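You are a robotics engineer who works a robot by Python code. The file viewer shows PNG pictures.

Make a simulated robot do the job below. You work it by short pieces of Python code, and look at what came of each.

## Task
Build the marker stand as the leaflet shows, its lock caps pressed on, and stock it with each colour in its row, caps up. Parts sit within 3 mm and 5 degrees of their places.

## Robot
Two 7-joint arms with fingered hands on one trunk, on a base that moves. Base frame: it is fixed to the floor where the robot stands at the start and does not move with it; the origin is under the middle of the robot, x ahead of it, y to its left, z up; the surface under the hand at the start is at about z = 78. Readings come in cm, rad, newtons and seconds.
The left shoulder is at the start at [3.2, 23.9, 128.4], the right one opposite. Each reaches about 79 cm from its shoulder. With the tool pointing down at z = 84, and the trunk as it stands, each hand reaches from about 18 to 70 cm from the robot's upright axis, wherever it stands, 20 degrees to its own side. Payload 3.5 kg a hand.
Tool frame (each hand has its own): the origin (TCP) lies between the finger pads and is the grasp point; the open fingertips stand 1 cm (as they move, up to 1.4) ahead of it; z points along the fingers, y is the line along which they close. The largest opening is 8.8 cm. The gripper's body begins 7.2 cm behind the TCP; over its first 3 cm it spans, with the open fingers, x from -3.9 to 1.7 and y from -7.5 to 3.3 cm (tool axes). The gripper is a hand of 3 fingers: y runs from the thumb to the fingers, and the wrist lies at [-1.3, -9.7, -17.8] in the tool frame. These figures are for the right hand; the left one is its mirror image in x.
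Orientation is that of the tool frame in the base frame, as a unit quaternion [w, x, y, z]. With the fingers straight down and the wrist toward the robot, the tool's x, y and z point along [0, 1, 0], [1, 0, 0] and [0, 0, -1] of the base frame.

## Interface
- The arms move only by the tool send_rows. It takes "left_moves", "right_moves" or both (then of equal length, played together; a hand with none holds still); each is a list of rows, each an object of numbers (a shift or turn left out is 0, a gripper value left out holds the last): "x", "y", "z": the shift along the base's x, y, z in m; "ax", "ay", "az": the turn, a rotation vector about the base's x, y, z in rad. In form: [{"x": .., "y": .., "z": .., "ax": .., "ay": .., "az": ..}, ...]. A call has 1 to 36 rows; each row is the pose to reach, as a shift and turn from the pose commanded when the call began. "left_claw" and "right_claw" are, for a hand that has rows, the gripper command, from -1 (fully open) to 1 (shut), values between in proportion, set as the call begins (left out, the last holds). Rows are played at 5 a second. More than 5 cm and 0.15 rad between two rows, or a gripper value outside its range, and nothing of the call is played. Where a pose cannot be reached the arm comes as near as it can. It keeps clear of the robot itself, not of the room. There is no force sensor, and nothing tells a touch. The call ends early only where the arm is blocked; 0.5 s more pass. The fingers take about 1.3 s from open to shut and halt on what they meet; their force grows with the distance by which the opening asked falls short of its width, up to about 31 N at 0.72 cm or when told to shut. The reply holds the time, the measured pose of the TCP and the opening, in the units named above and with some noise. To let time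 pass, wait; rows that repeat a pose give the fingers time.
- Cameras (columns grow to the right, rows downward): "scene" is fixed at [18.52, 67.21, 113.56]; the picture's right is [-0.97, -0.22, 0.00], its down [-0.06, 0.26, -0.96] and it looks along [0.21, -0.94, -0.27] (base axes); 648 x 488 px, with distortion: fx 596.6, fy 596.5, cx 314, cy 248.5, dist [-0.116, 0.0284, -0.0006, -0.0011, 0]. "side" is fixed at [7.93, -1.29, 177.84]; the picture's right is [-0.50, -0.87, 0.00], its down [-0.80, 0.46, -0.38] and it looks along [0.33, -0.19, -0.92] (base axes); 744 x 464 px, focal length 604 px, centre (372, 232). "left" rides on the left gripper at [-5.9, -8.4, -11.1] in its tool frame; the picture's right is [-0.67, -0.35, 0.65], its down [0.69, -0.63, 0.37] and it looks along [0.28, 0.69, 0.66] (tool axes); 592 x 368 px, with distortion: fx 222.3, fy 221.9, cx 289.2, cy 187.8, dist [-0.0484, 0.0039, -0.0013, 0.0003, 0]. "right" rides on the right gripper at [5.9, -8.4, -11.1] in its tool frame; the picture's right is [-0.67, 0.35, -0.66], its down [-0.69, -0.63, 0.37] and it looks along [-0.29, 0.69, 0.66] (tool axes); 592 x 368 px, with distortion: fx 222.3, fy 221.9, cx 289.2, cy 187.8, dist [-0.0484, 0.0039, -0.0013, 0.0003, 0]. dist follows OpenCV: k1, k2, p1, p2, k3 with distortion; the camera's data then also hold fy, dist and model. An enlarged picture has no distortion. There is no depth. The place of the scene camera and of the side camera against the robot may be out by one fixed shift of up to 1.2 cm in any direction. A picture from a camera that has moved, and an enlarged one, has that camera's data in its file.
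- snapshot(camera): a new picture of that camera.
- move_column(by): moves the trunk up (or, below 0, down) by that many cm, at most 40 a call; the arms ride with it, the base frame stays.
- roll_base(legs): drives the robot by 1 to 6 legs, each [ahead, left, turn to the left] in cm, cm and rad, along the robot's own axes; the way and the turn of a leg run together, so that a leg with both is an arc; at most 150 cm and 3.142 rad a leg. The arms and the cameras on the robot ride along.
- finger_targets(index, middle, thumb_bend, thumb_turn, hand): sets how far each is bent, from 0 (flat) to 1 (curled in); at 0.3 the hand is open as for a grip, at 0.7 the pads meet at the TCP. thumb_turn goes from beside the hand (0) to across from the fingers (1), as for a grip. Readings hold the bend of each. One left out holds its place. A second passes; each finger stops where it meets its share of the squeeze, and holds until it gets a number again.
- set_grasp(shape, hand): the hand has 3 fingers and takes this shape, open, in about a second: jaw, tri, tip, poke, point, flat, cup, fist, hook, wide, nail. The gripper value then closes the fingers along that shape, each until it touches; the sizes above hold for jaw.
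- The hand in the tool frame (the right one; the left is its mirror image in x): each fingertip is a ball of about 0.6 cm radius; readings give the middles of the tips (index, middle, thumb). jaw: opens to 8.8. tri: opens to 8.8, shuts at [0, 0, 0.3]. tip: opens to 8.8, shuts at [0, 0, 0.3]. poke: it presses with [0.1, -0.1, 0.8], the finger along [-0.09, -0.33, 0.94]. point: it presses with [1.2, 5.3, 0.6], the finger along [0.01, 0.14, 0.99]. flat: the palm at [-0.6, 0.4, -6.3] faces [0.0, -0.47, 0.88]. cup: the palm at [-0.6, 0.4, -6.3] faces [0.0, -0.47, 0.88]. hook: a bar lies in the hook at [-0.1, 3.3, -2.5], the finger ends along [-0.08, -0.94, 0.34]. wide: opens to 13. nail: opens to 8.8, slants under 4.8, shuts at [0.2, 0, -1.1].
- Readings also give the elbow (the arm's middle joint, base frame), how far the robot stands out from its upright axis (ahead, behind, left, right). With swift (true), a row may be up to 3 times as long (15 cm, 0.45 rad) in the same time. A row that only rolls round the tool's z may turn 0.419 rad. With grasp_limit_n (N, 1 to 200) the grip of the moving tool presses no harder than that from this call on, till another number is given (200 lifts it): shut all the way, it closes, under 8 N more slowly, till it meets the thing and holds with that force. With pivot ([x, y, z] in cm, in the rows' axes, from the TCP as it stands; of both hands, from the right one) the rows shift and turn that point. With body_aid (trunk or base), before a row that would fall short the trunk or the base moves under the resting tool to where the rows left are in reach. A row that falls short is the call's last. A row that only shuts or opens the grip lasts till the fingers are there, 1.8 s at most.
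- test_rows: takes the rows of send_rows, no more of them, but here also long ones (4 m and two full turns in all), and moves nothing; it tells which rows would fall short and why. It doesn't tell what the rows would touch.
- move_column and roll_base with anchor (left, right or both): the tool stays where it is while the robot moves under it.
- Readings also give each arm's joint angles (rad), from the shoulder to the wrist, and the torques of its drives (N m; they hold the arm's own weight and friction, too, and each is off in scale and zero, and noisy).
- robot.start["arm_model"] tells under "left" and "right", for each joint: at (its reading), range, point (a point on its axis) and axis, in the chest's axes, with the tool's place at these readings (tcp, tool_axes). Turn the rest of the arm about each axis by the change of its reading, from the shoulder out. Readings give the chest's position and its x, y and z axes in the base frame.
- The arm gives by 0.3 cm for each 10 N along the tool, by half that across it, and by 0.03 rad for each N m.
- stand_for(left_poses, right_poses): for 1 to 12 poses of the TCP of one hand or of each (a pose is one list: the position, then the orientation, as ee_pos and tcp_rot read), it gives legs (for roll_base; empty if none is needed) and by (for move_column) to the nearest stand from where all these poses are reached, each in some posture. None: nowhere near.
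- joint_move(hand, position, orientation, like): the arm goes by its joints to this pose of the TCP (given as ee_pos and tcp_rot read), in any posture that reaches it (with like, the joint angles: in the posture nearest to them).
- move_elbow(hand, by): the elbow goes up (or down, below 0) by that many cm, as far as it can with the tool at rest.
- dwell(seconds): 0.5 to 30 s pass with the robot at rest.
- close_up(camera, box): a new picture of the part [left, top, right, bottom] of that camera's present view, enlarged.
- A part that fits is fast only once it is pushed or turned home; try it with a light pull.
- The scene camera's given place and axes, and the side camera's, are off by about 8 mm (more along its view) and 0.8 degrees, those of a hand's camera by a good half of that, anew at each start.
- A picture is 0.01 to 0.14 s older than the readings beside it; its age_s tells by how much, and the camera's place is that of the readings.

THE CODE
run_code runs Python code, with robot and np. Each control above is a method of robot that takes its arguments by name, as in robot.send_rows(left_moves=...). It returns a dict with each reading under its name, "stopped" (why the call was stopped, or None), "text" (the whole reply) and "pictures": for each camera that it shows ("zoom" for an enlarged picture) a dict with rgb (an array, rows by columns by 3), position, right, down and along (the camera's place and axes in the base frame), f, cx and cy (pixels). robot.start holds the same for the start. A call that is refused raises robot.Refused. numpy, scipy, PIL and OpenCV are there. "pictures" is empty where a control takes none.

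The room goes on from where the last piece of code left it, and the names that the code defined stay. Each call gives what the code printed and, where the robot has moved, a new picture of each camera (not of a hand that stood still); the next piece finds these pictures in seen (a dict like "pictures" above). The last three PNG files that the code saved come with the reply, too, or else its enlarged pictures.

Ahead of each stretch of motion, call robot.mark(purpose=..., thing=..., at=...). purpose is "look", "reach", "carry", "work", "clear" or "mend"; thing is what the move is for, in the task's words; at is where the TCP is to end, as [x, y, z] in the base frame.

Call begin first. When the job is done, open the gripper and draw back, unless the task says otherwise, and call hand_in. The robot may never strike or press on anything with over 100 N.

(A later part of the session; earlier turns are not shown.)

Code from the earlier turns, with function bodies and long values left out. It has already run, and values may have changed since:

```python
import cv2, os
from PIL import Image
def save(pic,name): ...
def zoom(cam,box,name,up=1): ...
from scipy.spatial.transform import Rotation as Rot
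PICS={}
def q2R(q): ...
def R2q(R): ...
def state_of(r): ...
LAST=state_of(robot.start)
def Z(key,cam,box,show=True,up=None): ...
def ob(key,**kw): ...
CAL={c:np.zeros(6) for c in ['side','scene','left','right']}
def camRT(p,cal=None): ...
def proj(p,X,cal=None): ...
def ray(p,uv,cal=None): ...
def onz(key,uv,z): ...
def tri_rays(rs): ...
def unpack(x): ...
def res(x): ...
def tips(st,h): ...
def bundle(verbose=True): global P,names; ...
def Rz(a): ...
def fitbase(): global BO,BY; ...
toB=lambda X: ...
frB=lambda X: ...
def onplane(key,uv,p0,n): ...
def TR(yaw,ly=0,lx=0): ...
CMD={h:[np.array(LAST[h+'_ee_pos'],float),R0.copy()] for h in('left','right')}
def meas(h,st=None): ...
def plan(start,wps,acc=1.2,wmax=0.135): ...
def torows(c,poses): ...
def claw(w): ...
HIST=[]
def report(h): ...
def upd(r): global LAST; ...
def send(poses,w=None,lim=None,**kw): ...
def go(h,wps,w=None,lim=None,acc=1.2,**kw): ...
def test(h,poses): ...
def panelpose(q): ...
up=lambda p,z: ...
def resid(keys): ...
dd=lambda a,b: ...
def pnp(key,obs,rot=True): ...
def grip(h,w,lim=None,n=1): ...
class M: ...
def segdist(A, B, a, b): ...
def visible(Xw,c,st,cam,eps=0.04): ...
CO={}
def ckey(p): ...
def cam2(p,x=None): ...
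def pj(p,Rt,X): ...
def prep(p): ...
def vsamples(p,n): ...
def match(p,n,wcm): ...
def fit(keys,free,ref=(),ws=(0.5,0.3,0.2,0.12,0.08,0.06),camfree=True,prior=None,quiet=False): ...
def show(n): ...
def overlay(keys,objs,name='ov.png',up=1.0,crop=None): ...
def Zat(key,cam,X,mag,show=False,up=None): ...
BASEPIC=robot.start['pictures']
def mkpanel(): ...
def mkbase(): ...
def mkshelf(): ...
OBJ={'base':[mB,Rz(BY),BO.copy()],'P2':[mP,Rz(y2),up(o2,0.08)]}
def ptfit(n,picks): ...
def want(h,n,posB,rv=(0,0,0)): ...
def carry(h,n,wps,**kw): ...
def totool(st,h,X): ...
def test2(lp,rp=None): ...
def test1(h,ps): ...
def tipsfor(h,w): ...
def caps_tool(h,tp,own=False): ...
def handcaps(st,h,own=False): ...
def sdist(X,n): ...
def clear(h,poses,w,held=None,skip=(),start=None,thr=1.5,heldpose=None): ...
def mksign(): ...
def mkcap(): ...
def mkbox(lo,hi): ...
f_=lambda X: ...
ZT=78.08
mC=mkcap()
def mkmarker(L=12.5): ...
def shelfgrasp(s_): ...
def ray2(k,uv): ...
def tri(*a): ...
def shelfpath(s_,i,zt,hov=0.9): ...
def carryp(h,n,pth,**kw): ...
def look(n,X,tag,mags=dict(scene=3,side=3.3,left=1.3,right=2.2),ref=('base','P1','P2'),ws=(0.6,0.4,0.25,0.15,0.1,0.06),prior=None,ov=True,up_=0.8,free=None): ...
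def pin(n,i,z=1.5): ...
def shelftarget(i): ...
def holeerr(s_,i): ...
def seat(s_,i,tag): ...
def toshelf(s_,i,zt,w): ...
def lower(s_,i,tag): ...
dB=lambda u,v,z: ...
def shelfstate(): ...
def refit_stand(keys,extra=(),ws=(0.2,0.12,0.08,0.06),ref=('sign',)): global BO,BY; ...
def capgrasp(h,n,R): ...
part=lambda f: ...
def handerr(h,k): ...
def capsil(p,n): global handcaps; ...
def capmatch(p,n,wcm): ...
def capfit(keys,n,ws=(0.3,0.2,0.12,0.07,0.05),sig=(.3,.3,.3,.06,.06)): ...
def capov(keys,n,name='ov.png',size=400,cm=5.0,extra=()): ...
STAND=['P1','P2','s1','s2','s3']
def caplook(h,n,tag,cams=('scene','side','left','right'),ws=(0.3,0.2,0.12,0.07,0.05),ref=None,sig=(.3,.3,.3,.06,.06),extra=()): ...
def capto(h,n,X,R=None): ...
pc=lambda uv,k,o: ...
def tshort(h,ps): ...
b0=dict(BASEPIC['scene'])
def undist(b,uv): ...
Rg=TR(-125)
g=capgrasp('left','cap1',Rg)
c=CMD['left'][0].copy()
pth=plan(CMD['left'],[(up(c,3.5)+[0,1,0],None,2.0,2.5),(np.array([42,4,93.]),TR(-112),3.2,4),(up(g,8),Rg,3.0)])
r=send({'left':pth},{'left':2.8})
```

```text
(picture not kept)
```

```python
def Zh(key,h,box=None):
    return Z(key,h,box or ([120,30,560,340] if h=='left' else [32,30,472,340]),show=False)
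ALL=['cap1','cap2','cap3','cap4','cap5','cap6','sign','P1','P2','s1','s2','s3','base']
Rg=TR(-118);g=capgrasp('left','cap1',Rg)+[0,0,-0.05]
Zh('L35','left');fit(['L35'],[],ALL,ws=(0.5,0.3,0.2,0.12,0.08,0.06));e=handerr('left','L35')
clear('left',[(g,Rg)],2.7,skip=['cap1','table'],start=(up(g,3),Rg))
robot.mark(purpose='reach',thing='lock cap',at=[float(x) for x in g])
r=go('left',[(up(g-e,3.0),Rg,1.6,0.5),(up(g-e,1.7),Rg,1.0)])
Zh('L36','left');fit(['L36'],[],ALL,ws=(0.4,0.2,0.12,0.08,0.06));e=handerr('left','L36')
Zat('C36','scene',g,6);overlay(['L36','C36'],['cap1','cap2','P1','sign'],up=1)
```

```text
inliers []
 cam left [ 0.226 -0.196 -0.068] [ 0.265 -0.082  0.078]
hand error [-0.235 -0.077 -0.002] reading error [-0.236 -0.104  0.145]
rows 1 clearances {('hand', 'cap2'): (0.58, 0, 'seg5')}
left t 116.2 pos [53.96 10.48 80.9 ] err [-0.383 -0.091  0.083] rot err [ 0.     0.    -0.017] w 2.57 tips [[-0.56, 1.93, 0.38], [0.96, 2.0, 0.22], [-0.05, -2.1, 0.34]] elbow [37.44, 36.45, 102.72] chest [4.53, -0.14, 107.22]
inliers []
 cam left [ 0.251 -0.246 -0.122] [ 0.321 -0.007 -0.08 ]
hand error [-0.32   0.017 -0.061] reading error [-0.383 -0.091  0.083]
at 116 s; pictures: scene, left, side, ov.png
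```

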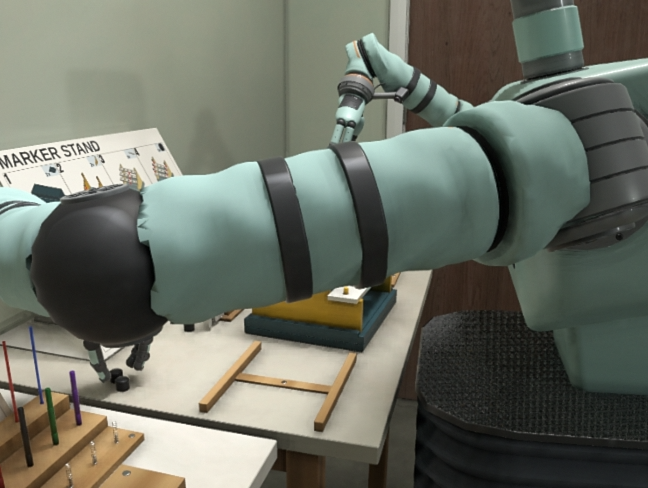

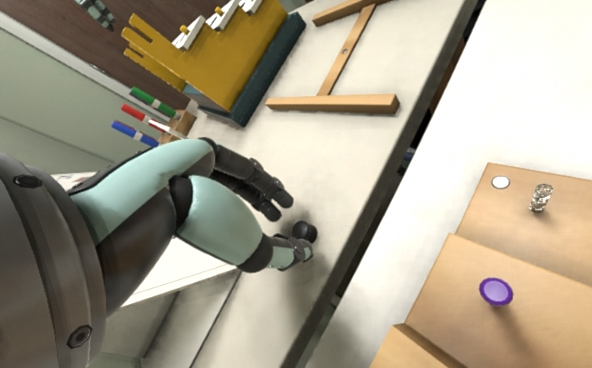

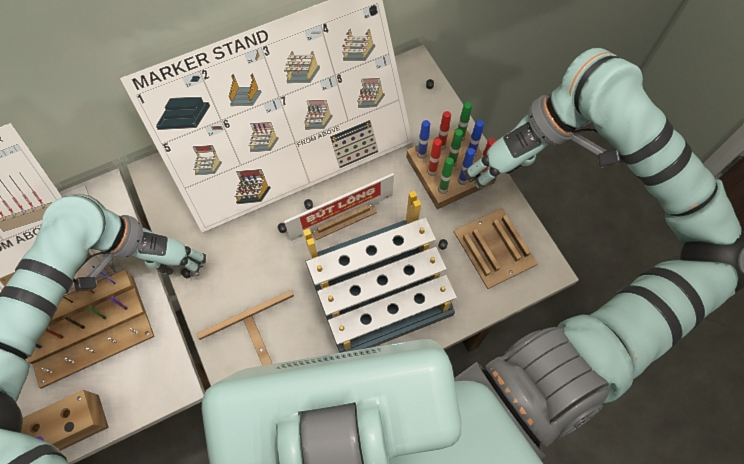

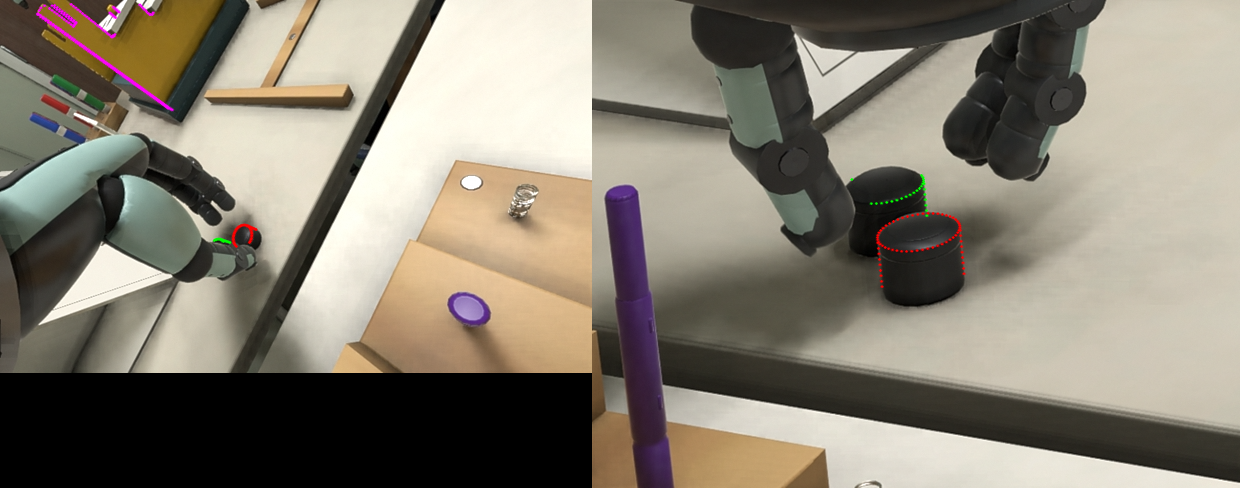

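```python
OBJ['table'][2][2]=78.02
r=go('left',[(g-e,Rg,0.7)])
r=grip('left',1.0,lim=6,n=2)
if LAST['left_grip_width']>1.45: r=grip('left',None,n=3)
Zat('L37','left',g,3.5);Zat('C37','scene',g,6);Zat('S37','side',g,6);Zh('L37w','left');fit(['L37w'],[],[a for a in ALL if a!='cap1'],ws=(0.3,0.2,0.12,0.08,0.06));e=handerr('left','L37w')
capfit(['L37','C37','S37'],'cap1',ws=(0.15,0.1,0.06,0.05),sig=(.2,.2,.03,.02,.02));capov(['L37','C37','S37'],'cap1','ov0.png')
print('cap in tool',(OBJ['cap1'][2]-CMD['left'][0]-e)@CMD['left'][1])
```

```text
left t 117.2 pos [54.1  10.45 79.38] err [-0.329 -0.027  0.204] rot err [ 0.     0.    -0.017] w 2.57 tips [[-0.56, 1.93, 0.38], [0.96, 2.0, 0.22], [-0.05, -2.1, 0.34]] elbow [37.08, 36.26, 101.53] chest [4.52, -0.15, 107.22]
left t 118.6 pos [54.12 10.53 79.37] err [-0.309  0.053  0.194] rot err [ 0.     0.    -0.017] w 1.33 tips [[-0.49, 1.34, 0.19], [0.99, 1.04, 0.32], [-0.03, -1.02, 0.21]] elbow [37.08, 36.26, 101.53] chest [4.52, -0.14, 107.22]
inliers []
 cam left [ 0.358  0.121 -0.267] [ 0.03  -0.034 -0.071]
hand error [-0.258  0.358 -0.283] reading error [-0.309  0.053  0.194]
cap1 [('C37', 27, 1.0), ('S37', 31, 0.97)] pos [14.743 29.726 78.051] tilt [ 0.379 -0.373]
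cap in tool [0.195 0.432 0.841]
at 119 s; pictures: scene, left, side, ov0.png
```

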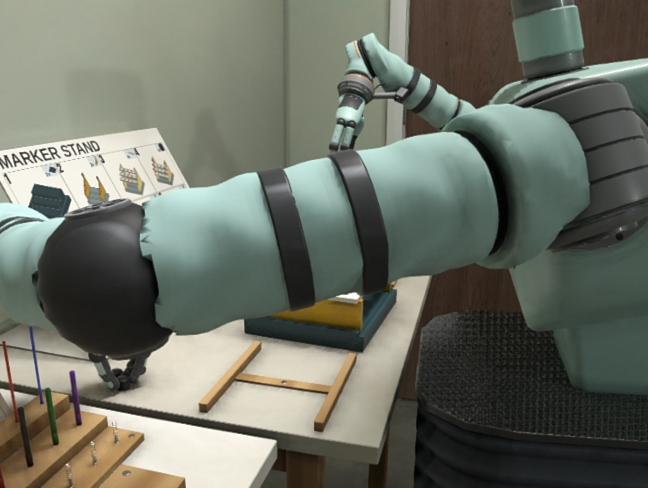

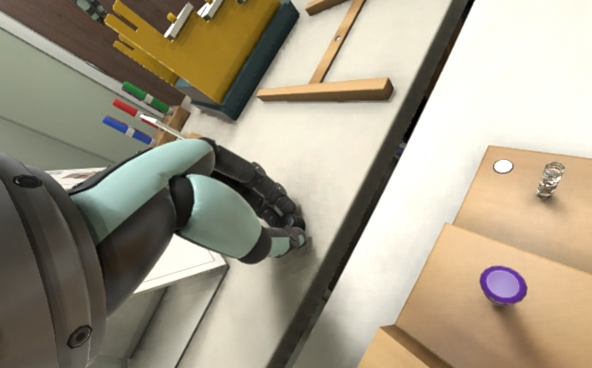

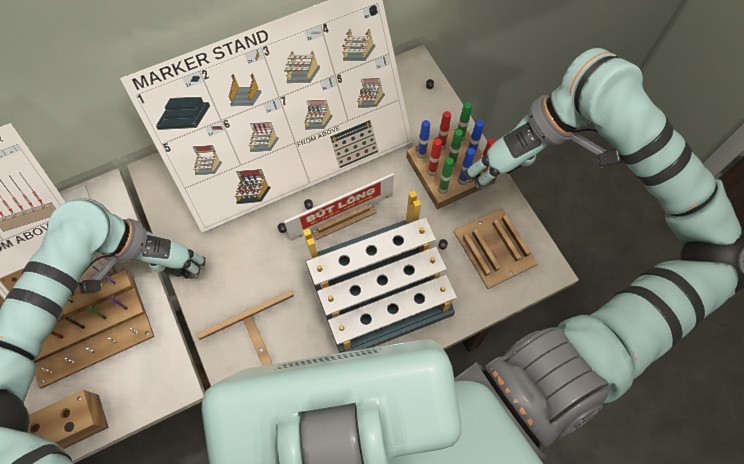

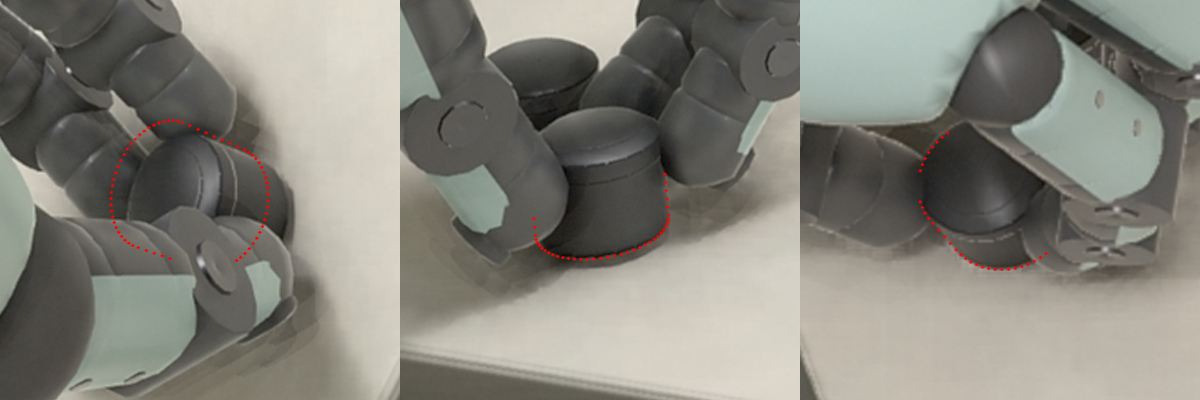

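```python
c=CMD['left'][0].copy()
robot.mark(purpose='carry',thing='lock cap',at=[float(x) for x in capto('left','cap1',pin('P1',0,0.6),TR(-98))[0]])
r=carry('left','cap1',[(up(c,2.4),None,0.8)])
X=OBJ['cap1'][2];Zat('L38','left',X,3.5);Zat('C38','scene',X,6);Zat('S38','side',X,6)
capfit(['C38','S38'],'cap1',ws=(0.25,0.15,0.1,0.06,0.05));capov(['L38','C38','S38'],'cap1')
```

```text
left t 119.7 pos [54.04 10.59 81.74] err [-0.389  0.113  0.164] rot err [ 0.     0.    -0.017] w 1.32 tips [[-0.49, 1.34, 0.19], [0.99, 1.04, 0.32], [-0.03, -1.02, 0.21]] elbow [37.16, 36.12, 102.91] chest [4.51, -0.14, 107.22]
cap1 [('C38', 42, 1.0), ('S38', 36, 0.86)] pos [14.813 29.697 80.395] tilt [ 0.625 -0.441]
at 120 s; pictures: scene, left, side, ov.png
```

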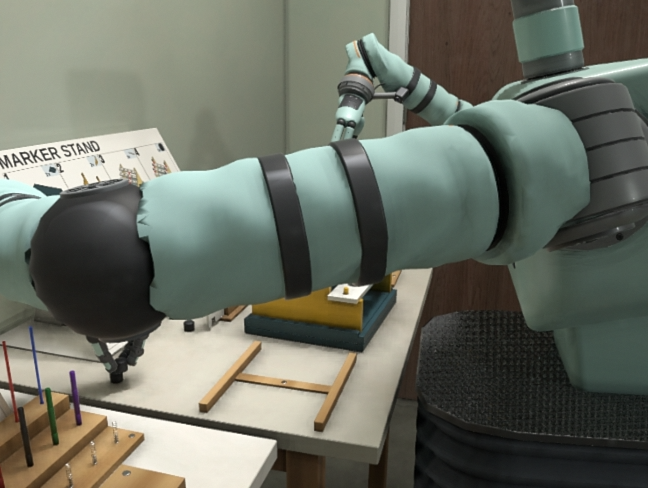

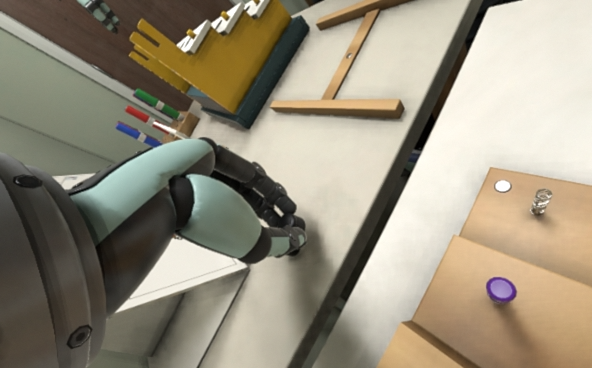

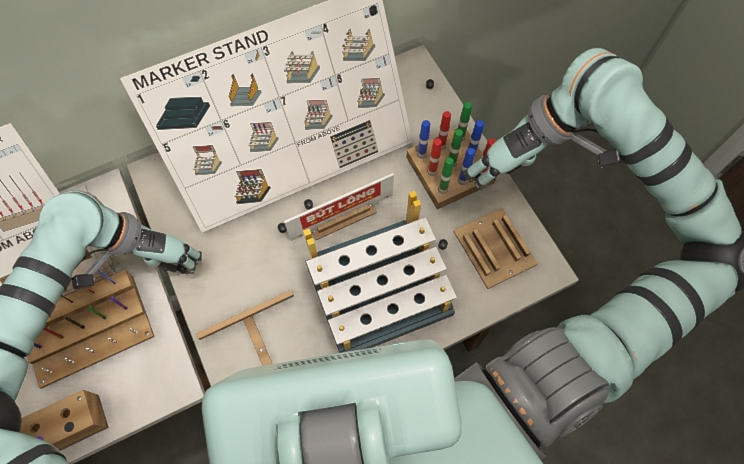

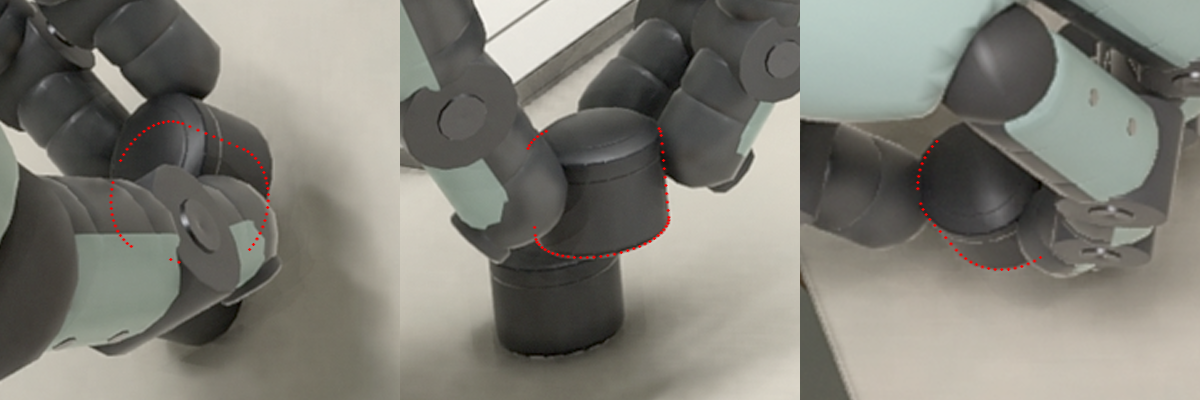

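```python
def recal(h,keys):
    ds=[]
    for k in keys:
        p=PICS[k];R,t=cam2(p);Rr=np.array([p['right'],p['down'],p['along']]).T;u,s,vt=np.linalg.svd(Rr);Rr=u@vt
        ds.append(np.concatenate([(t-p['position'])@Rr,Rot.from_matrix(Rr.T@R).as_rotvec()]))
    ds=np.array(ds);print(h,ds.mean(0)[:3],ds.std(0)[:3],np.degrees(ds.mean(0)[3:]),np.degrees(ds.std(0)[3:]))
    old={ckey(p):(p,cam2(p)) for p in PICS.values() if p['cam']==h and ckey(p) in CO}
    CAL[h]=ds.mean(0)
    for ck_,(p,(R,t)) in old.items():
        R1,t1=camRT(p);CO[ck_]=np.concatenate([t-t1,Rot.from_matrix(R@R1.T).as_rotvec()])
recal('left',['L11','L12','a14left','a15left','L16','a17left','a18left','a19left','L21','L22','L25','a26left','a27left','a28left','a29left','L31','L35','L36'])
recal('right',['R4a','R5a','R6a','R7a','R8a','R9a','a14right','a28right'])
c=CMD['left'][0].copy();Rp=TR(-98);e1=capto('left','cap1',up(pin('P1',0),0.7),Rp)
pth=plan(CMD['left'],[(up(c,3)+[-1,-0.5,0],None,1.6,2.5),(np.array([38,-0.5,90.3]),Rp,2.8,5),(up(e1[0],2.0),None,2.2,1.5),(e1[0],None,1.0)],acc=0.8)
clear('left',pth,1.6,held='cap1',skip=['table']);assert tshort('left',pth)
r=carryp('left','cap1',pth)
caplook('left','cap1','a39',extra=['P1']);print('cap vs pin',(OBJ['cap1'][2]-pin('P1',0))@Rz(BY))
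```

```text
left [ 0.423  0.179 -0.344] [0.077 0.091 0.103] [ 0.161  0.122 -0.104] [0.07  0.115 0.066]
right [-0.413  0.368 -0.161] [0.017 0.037 0.012] [ 0.517 -0.208  0.325] [0.012 0.071 0.02 ]
rows 17 clearances {('hand', 's2'): (0.83, 16, 'seg5'), ('held', 'P1'): (0.83, 16), ('hand', 'P1'): (1.16, 16, 'seg5')}
every row is in reac
left t 123.6 pos [30.82 -7.49 88.36] err [-0.179  0.077  0.143] rot err [-0.008 -0.114 -0.261] w 1.17 tips [[-0.49, 1.17, 0.31], [0.91, 1.02, 0.24], [-0.11, -1.0, 0.23]] elbow [40.18, 29.64, 109.83] chest [4.39, -0.08, 107.42]
cap1 [('a39scene', 65, 1.0), ('a39side', 9, 1.0), ('a39left', 20, 0.95), ('a39right', 37, 0.86)] pos [-5.765  8.5   87.094] tilt [0.419 0.745]
cap vs pin [ 0.031 -0.004  0.758]
at 124 s; pictures: scene, left, side, ov.png
```

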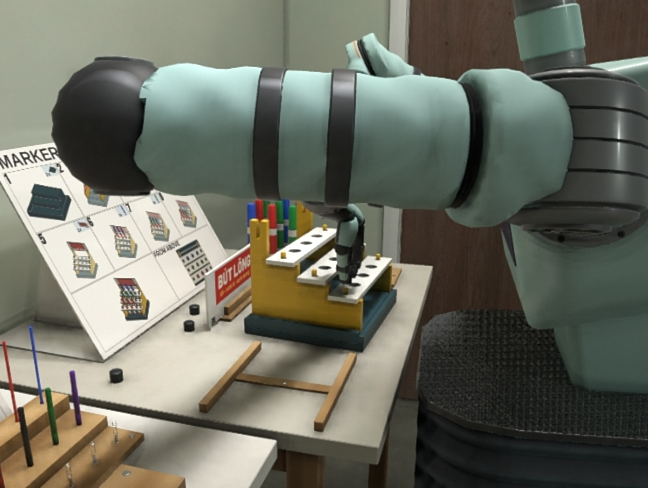

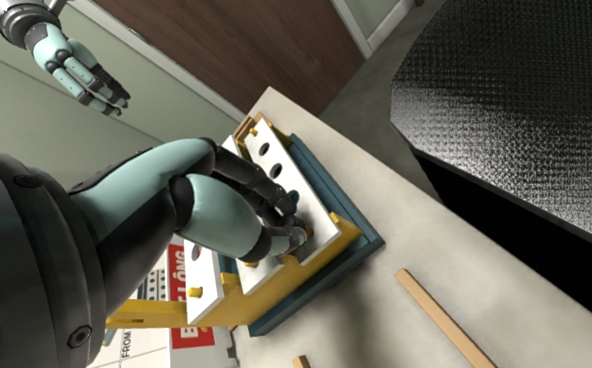

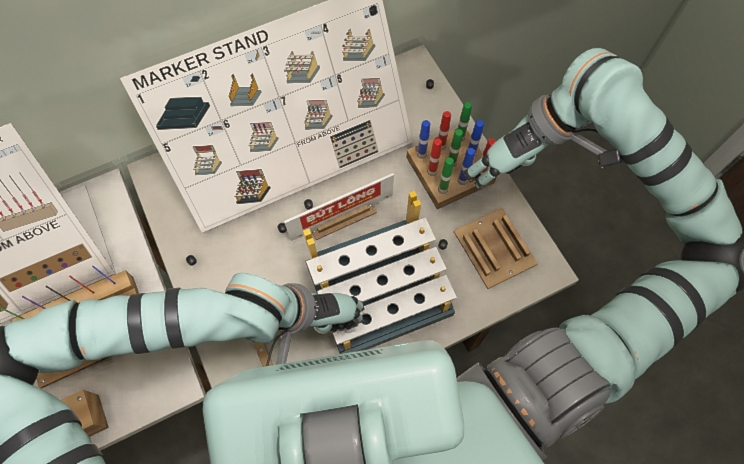

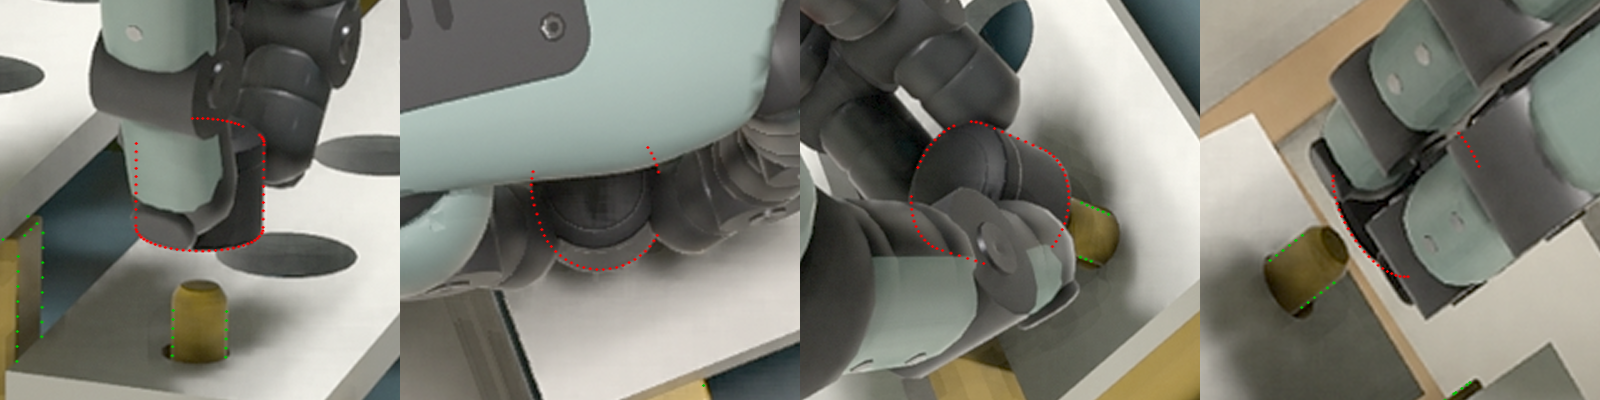

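```python
def capdown(h,n,pn,i,z,tag,v=0.3):
    T=pin(pn,i);z0=OBJ[n][2][2]-T[2];w=[]
    if z0>0.2: w.append((capto(h,n,up(T,max(0.12,z0*0.4)))[0],None,v,0.1))
    w.append((capto(h,n,up(T,z))[0],None,v));r=carry(h,n,w)
    print('torques',LAST[h+'_joint torques'],HIST[-2][h+'_joint torques'])
    caplook(h,n,tag,extra=[pn],ws=(0.25,0.15,0.1,0.06,0.05));e=(OBJ[n][2]-T)@Rz(BY);print('cap vs pin',e);return e
e=capdown('left','cap1','P1',0,-0.45,'a40')
```

```text
left t 124.9 pos [30.78 -7.51 87.03] err [-0.189  0.049  0.021] rot err [ 0.     0.    -0.261] w 1.19 tips [[-0.49, 1.17, 0.31], [0.91, 1.02, 0.24], [-0.13, -1.06, 0.24]] elbow [39.67, 29.89, 108.85] chest [4.39, -0.08, 107.42]
torques [10.67, 2.85, 5.36, 0.19, -0.02, 0.2, -0.07] [10.05, 2.79, 5.4, -0.09, -0.07, 0.27, -0.08]
cap1 [('a40side', 29, 1.0), ('a40left', 22, 0.77), ('a40right', 8, 0.88)] pos [-5.781  8.513 86.523] tilt [1.222 2.329]
cap vs pin [0.015 0.009 0.187]
at 125 s; pictures: scene, left, side, ov.png
```

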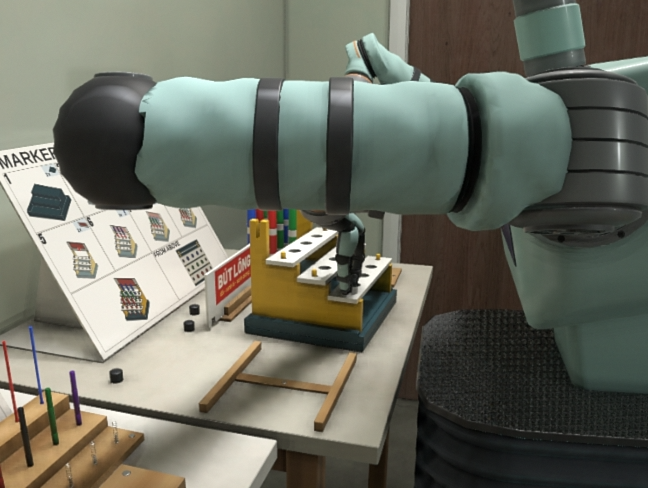

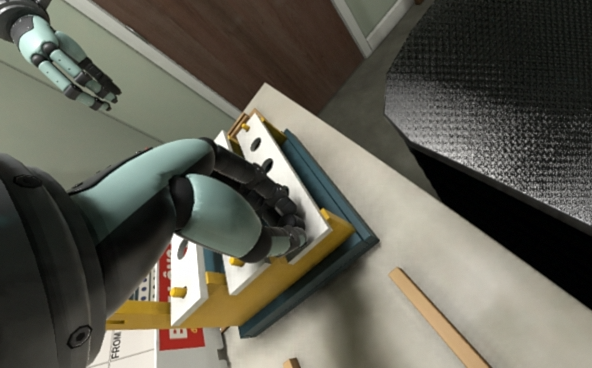

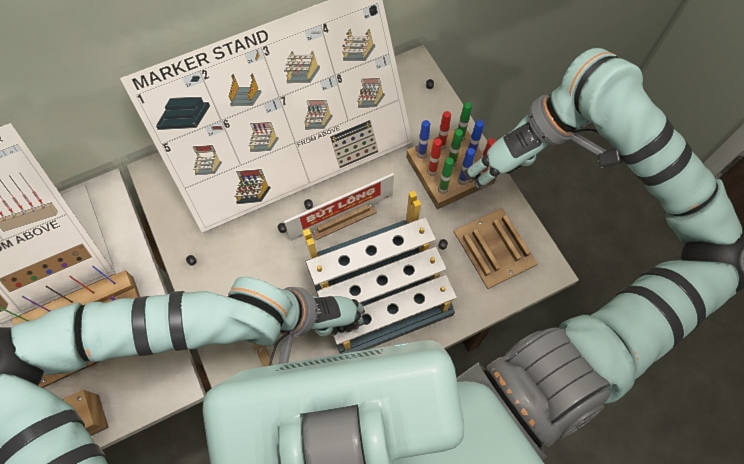

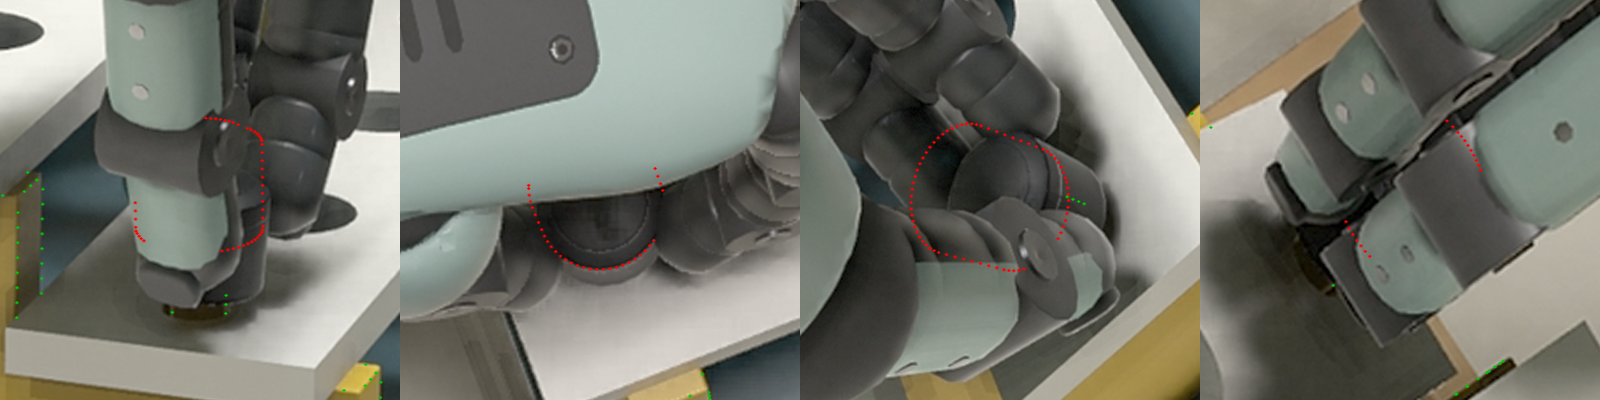

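```python
OBJ['cap1']=[mC,np.eye(3),up(pin('P1',0),-0.52)]
robot.mark(purpose='work',thing='lock cap',at=[float(x) for x in up(CMD['left'][0],-0.4)])
r=carry('left','cap1',[(up(CMD['left'][0],-0.38),None,0.25)])
print('torques',LAST['left_joint torques'],HIST[-2]['left_joint torques'])
def capview(h,n,tag,cams=('scene','side','left','right'),extra=()):
    X=up(OBJ[n][2],0.3);keys=[]
    for c in cams:
        if c in('left','right'):
            Zat(tag+c+'w',c,X,1.3 if c==h else 2.2);fit([tag+c+'w'],[],STAND,ws=(0.3,0.15,0.08),quiet=True)
        Zat(tag+c,c,X,3.5 if c==h else 6);keys.append(tag+c)
    capov(keys,n,extra=extra,cm=4.0);return keys
OBJ['cap1'][2]=up(pin('P1',0),-0.86)
capview('left','cap1','a41')
```

```text
left t 125.5 pos [30.7  -7.57 86.83] err [-0.269 -0.011  0.201] rot err [-0.008 -0.114 -0.261] w 1.19 tips [[-0.49, 1.17, 0.31], [0.91, 1.02, 0.24], [-0.13, -1.06, 0.24]] elbow [39.91, 29.71, 108.88] chest [4.39, -0.07, 107.42]
torques [10.22, 3.39, 5.38, -0.08, 0.03, 0.28, -0.16] [10.67, 2.85, 5.36, 0.19, -0.02, 0.2, -0.07]
at 126 s; pictures: scene, left, side, ov.png
```

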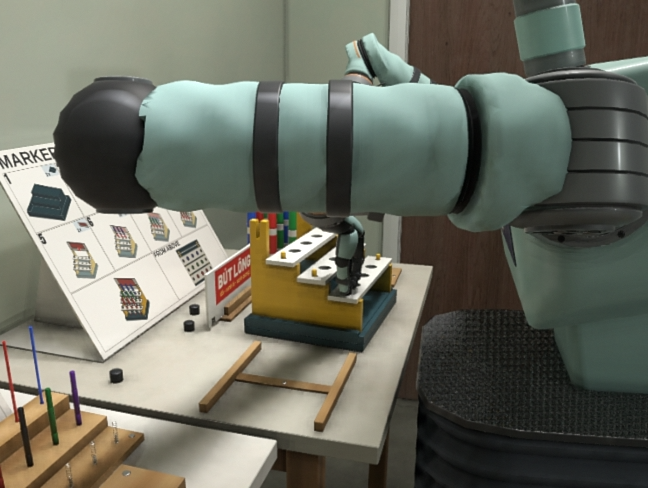

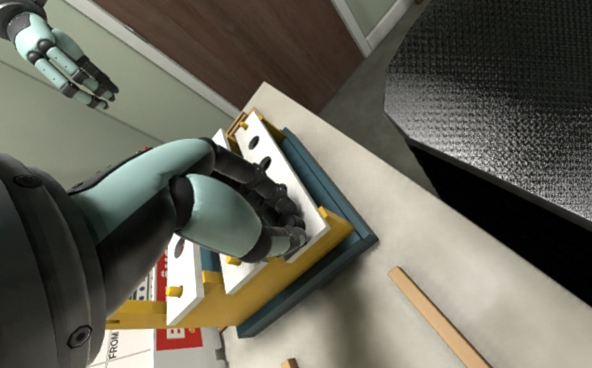

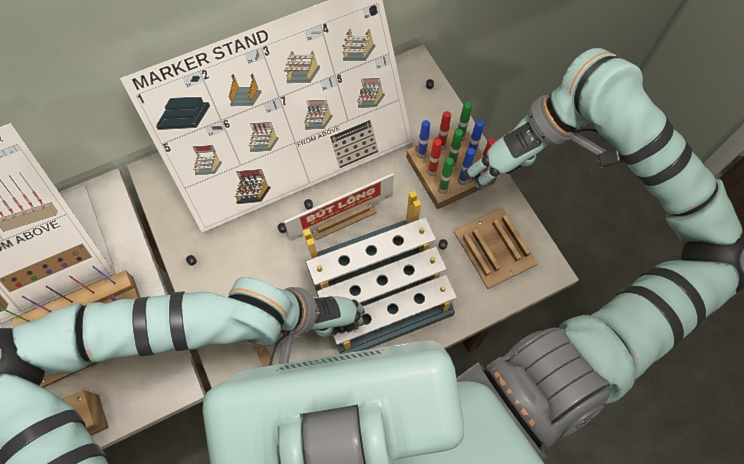

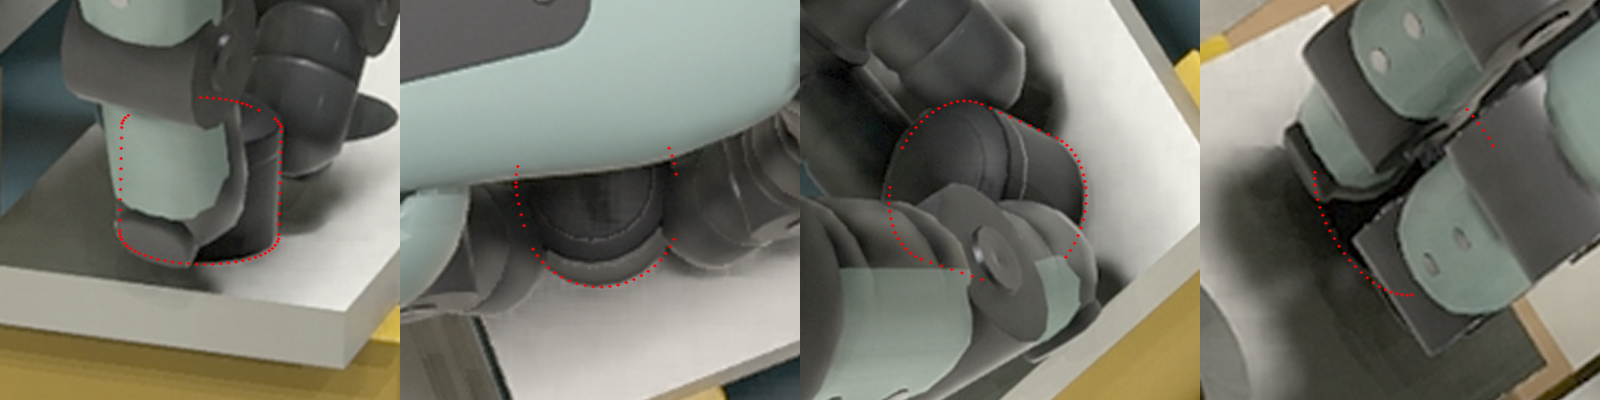

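```python
RB={'left':np.array([0.04,0,-0.17]),'right':np.array([0.05,-0.1,-0.14])}
def fetchcap(h,n,yw,vias,what,last,w=2.8,e0=None,hov=1.7):
    c=CMD[h][0].copy();Rc=CMD[h][1];Rg=TR(yw);g=capgrasp(h,n,Rg)+[0,0,-0.04]
    e0=(meas(h)[0]-c+RB[h]) if e0 is None else np.array(e0)
    rel=[(up(c,0.02),Rc),(up(c,0.05),Rc)] if last else []
    pth=plan(rel[-1] if rel else CMD[h],vias+[(up(g-e0,6),Rg,3.0,3.0),(up(g-e0,hov),Rg,1.6)])
    clear(h,pth[1:]+[(g,Rg)],w,start=pth[0],skip=['table',n]);assert tshort(h,rel+pth)
    if last:
        robot.mark(purpose='clear',thing=last,at=[float(x) for x in up(c,3)]);send({h:rel},{h:w})
    robot.mark(purpose='reach',thing=what,at=[float(x) for x in g]);send({h:pth},{h:None if last else w})
    Zh('Hf',h);fit(['Hf'],[],ALL,ws=(0.4,0.2,0.12,0.08,0.06));e=handerr(h,'Hf');e2=meas(h)[0]-CMD[h][0]+RB[h]
    overlay(['Hf'],[n,'P1','sign','base'],up=1.3);return g,Rg,e,e2
c=CMD['left'][0].copy()
g,Rg,e,e2=fetchcap('left','cap2',-98,[(up(c,3.8),None,1.8,2.0),(np.array([42,2,91.5]),None,3.2,5)],'second lock cap','first lock cap',e0=[-0.28,0,-0.03])
X=OBJ['cap1'][2];Zat('C42','scene',X,6);Zat('S42','side',X,6);Zat('R42w','right',X,2.2);fit(['R42w'],[],STAND,ws=(0.3,0.15,0.08),quiet=True);Zat('R42','right',X,6)
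capfit(['C42','S42','R42'],'cap1',ws=(0.12,0.08,0.05));print((OBJ['cap1'][2]-pin('P1',0))@Rz(BY));capov(['C42','S42','R42'],'cap1','ov2.png',cm=4)
```

```text
rows 16 clearances {('hand', 's2'): (0.81, 0, 'seg5'), ('hand', 'P1'): (1.4, 0, 'seg5'), ('hand', 'cap1'): (0.92, 0, 'seg0')}
every row is in reac
left t 127.1 pos [30.69 -7.57 86.83] err [-0.279 -0.011  0.151] rot err [ 0.     0.    -0.261] w 2.71 tips [[-0.53, 1.98, 0.29], [0.82, 1.97, 0.34], [0.0, -1.92, 0.33]] elbow [39.87, 29.51, 108.88] chest [4.38, -0.08, 107.42]
left t 130.8 pos [55.89  8.65 81.07] err [-0.214 -0.144  0.215] rot err [ 0.     0.    -0.261] w 2.71 tips [[-0.46, 1.88, 0.27], [0.82, 1.97, 0.34], [0.0, -1.92, 0.33]] elbow [36.88, 37.28, 102.8] chest [4.52, -0.11, 107.13]
inliers []
 cam left [ 0.189 -0.133 -0.067] [-0.044 -0.01  -0.027]
hand error [-0.197  0.034 -0.048] reading error [-0.214 -0.144  0.215]
cap1 [('S42', 122, 1.0), ('R42', 160, 1.0)] pos [-5.829  8.55  85.515] tilt [ 0.472 -1.134]
[-0.034  0.046 -0.821]
at 131 s; pictures: scene, left, side, ov.png, ov2.png
```

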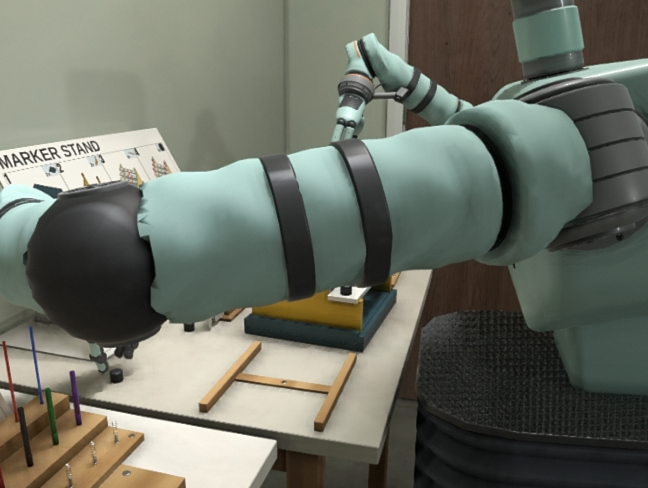

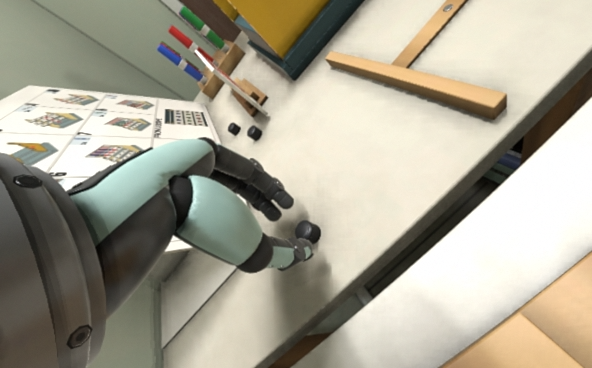

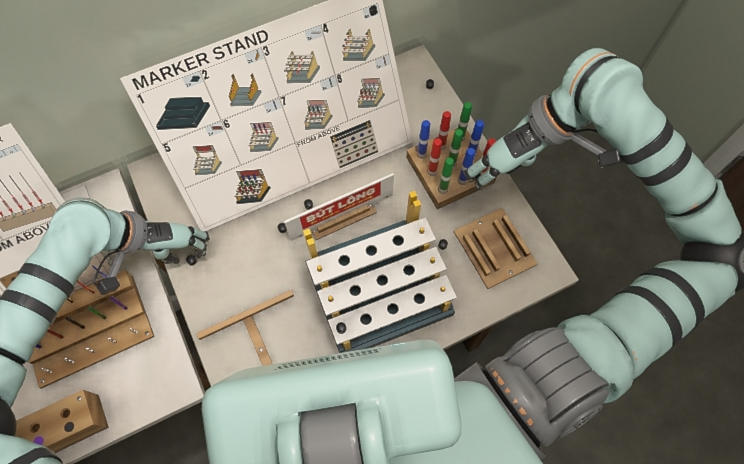

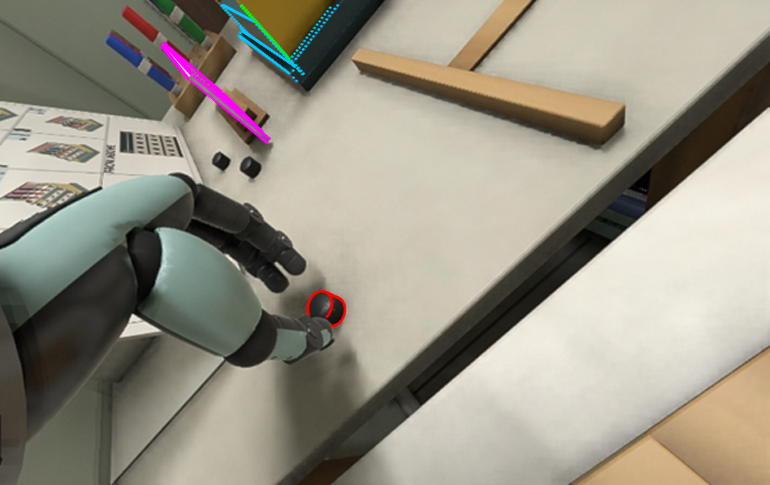

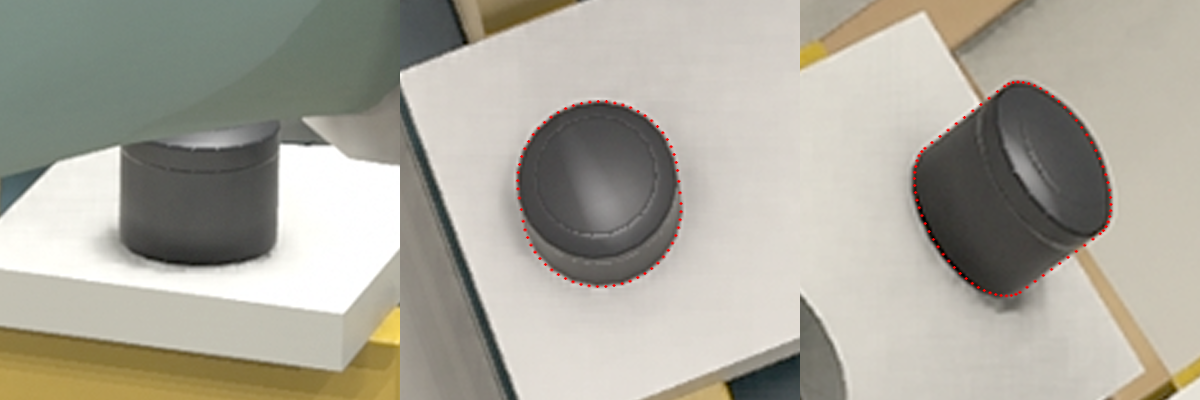

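```python
def pinchcap(h,n,g,Rg,e):
    go(h,[(g-e,Rg,0.7)])
    grip(h,1.0,lim=6,n=2)
    if LAST[h+'_grip_width']>1.5: grip(h,None,n=3)
    assert 0.85<LAST[h+'_grip_width']<1.6
def carrycap(h,n,pn,i,yw,vias,what,tag,cams=('scene','side','left','right'),lift=2.0):
    c=CMD[h][0].copy();Rp=TR(yw);e1=capto(h,n,up(pin(pn,i),0.7),Rp)
    pth=plan(CMD[h],[(up(c,lift),None,0.8,0.5)]+vias+[(up(e1[0],2.0),Rp,2.2,1.5),(e1[0],Rp,1.0)],acc=0.8)
    clear(h,pth,1.6,held=n,skip=['table']);assert tshort(h,pth)
    robot.mark(purpose='carry',thing=what,at=[float(x) for x in capto(h,n,pin(pn,i,0.6),Rp)[0]])
    carryp(h,n,pth);caplook(h,n,tag,extra=[pn],cams=cams);e=(OBJ[n][2]-pin(pn,i))@Rz(BY);print('cap vs pin',e);return e
pinchcap('left','cap2',g,Rg,0.6*e+0.4*e2)
c=CMD['left'][0].copy()
carrycap('left','cap2','P1',1,-98,[(up(c,6)+[-1.5,-0.5,0],None,1.8,2.5),(np.array([41,-0.5,92.3]),None,2.8,5)],'second lock cap','a43')
```

```text
left t 131.8 pos [55.81  8.83 79.2 ] err [-0.203 -0.002  0.064] rot err [ 0.     0.    -0.261] w 2.71 tips [[-0.46, 1.88, 0.27], [0.82, 1.97, 0.34], [0.0, -1.92, 0.33]] elbow [36.82, 37.19, 101.86] chest [4.53, -0.1, 107.13]
left t 133.1 pos [55.81  8.83 79.21] err [-0.203 -0.002  0.074] rot err [ 0.     0.    -0.261] w 1.37 tips [[-0.57, 1.16, 0.26], [0.89, 1.18, 0.28], [-0.2, -1.01, 0.22]] elbow [36.82, 37.19, 101.86] chest [4.53, -0.11, 107.13]
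rows 19 clearances {('hand', 's1'): (0.92, 18, 'seg5'), ('held', 'P1'): (0.84, 18), ('hand', 'P1'): (1.19, 18, 'seg0')}
every row is in reac
left t 137.2 pos [35.13 -8.11 90.25] err [-0.222  0.148  0.116] rot err [ 0.13   0.221 -0.024] w 1.25 tips [[-0.48, 1.16, 0.31], [1.1, 1.14, 0.35], [-0.2, -1.01, 0.22]] elbow [39.88, 30.21, 111.47] chest [4.54, -0.15, 107.48]
cap2 [('a43scene', 11, 1.0), ('a43side', 41, 0.8), ('a43left', 6, 0.83), ('a43right', 30, 0.67)] pos [-1.485  8.596 89.062] tilt [1.462 2.321]
cap vs pin [-0.191  0.073  0.729]
at 137 s; pictures: scene, left, side, ov.png
```

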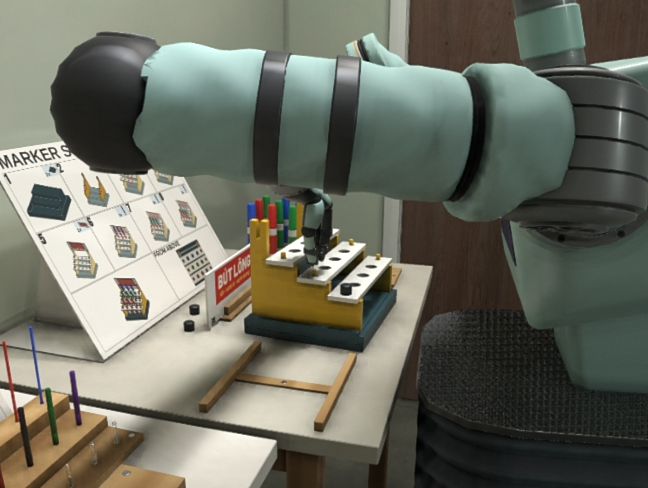

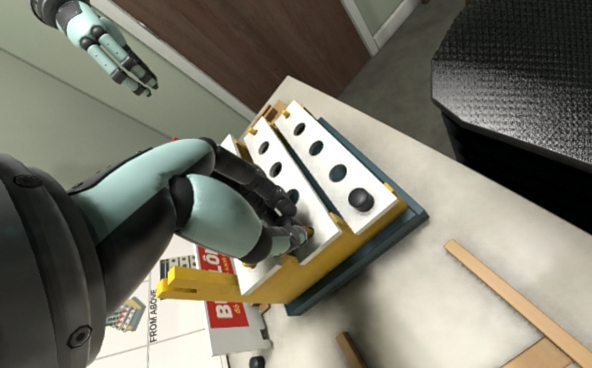

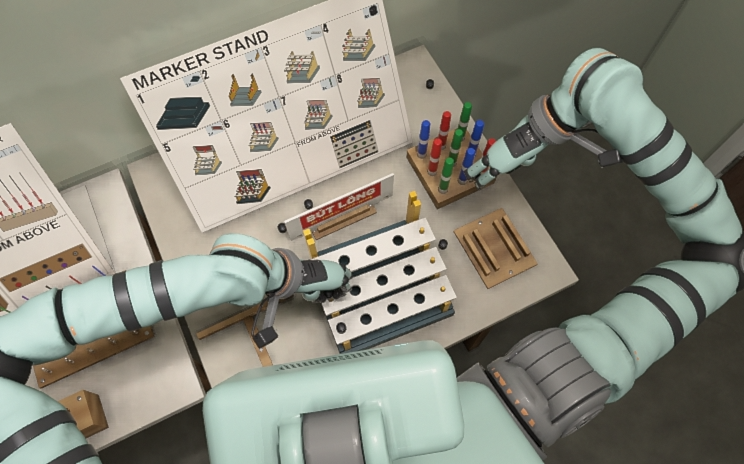

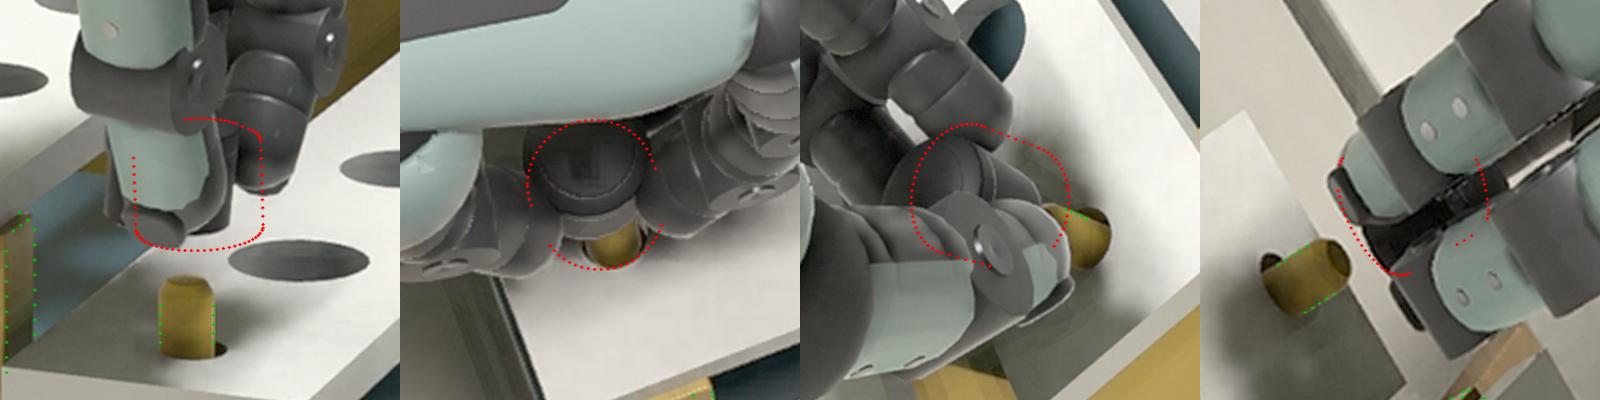

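```python
ks=['a43scene','a43side','a43left','a43right']
OBJ['cap2']=[mC,np.eye(3),OBJ['cap2'][2]+dB(0.38,0.05,0.1)]
capfit(ks,'cap2',ws=(0.15,0.1,0.07,0.05));print((OBJ['cap2'][2]-pin('P1',1))@Rz(BY));capov(ks,'cap2',extra=['P1'],cm=3.5)
```

```text
cap2 [('a43scene', 38, 1.0), ('a43side', 9, 0.89), ('a43left', 15, 0.73), ('a43right', 28, 0.86)] pos [-1.037  8.551 89.172] tilt [-2.921  1.294]
[0.257 0.029 0.839]
at 137 s; pictures: ov.png
```

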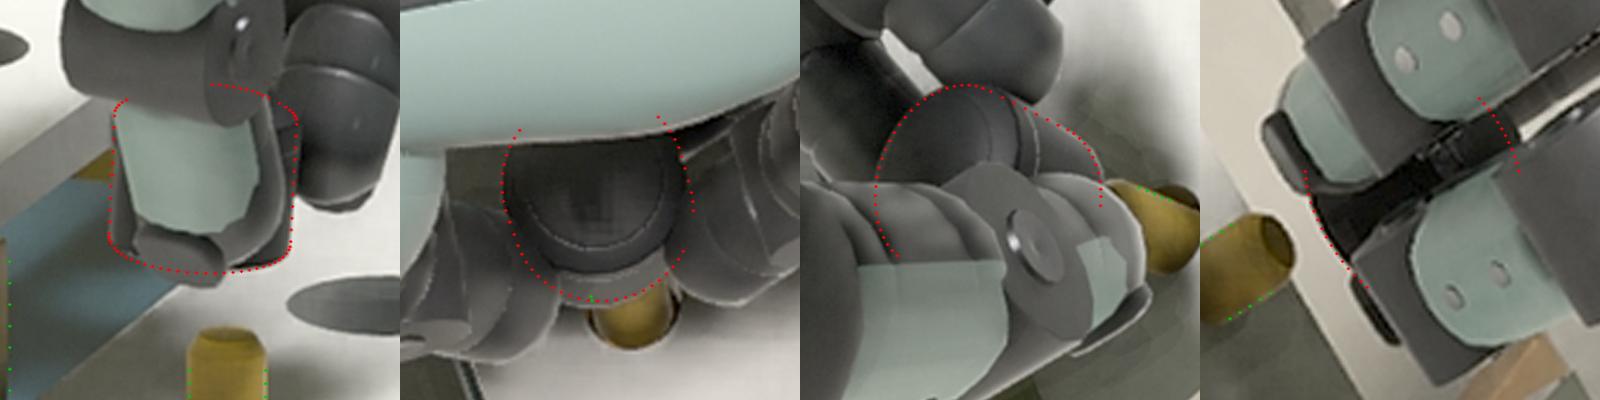

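```python
T=pin('P1',1);r=carry('left','cap2',[(capto('left','cap2',up(T,0.25))[0],None,0.35)])
caplook('left','cap2','a44',extra=['P1'],ws=(0.15,0.1,0.07,0.05));print((OBJ['cap2'][2]-T)@Rz(BY))
```

```text
left t 138.1 pos [35.   -8.25 89.61] err [-0.094  0.001  0.065] rot err [ 0.13   0.221 -0.024] w 1.04 tips [[-0.48, 1.16, 0.31], [0.86, 1.11, 0.28], [-0.04, -1.08, 0.25]] elbow [39.86, 29.57, 110.91] chest [4.54, -0.16, 107.48]
cap2 [('a44scene', 37, 1.0), ('a44side', 6, 0.67), ('a44left', 12, 0.83), ('a44right', 11, 0.91)] pos [-1.325  8.416 88.537] tilt [-2.793  1.219]
[-0.031 -0.107  0.204]
at 138 s; pictures: scene, left, side, ov.png
```

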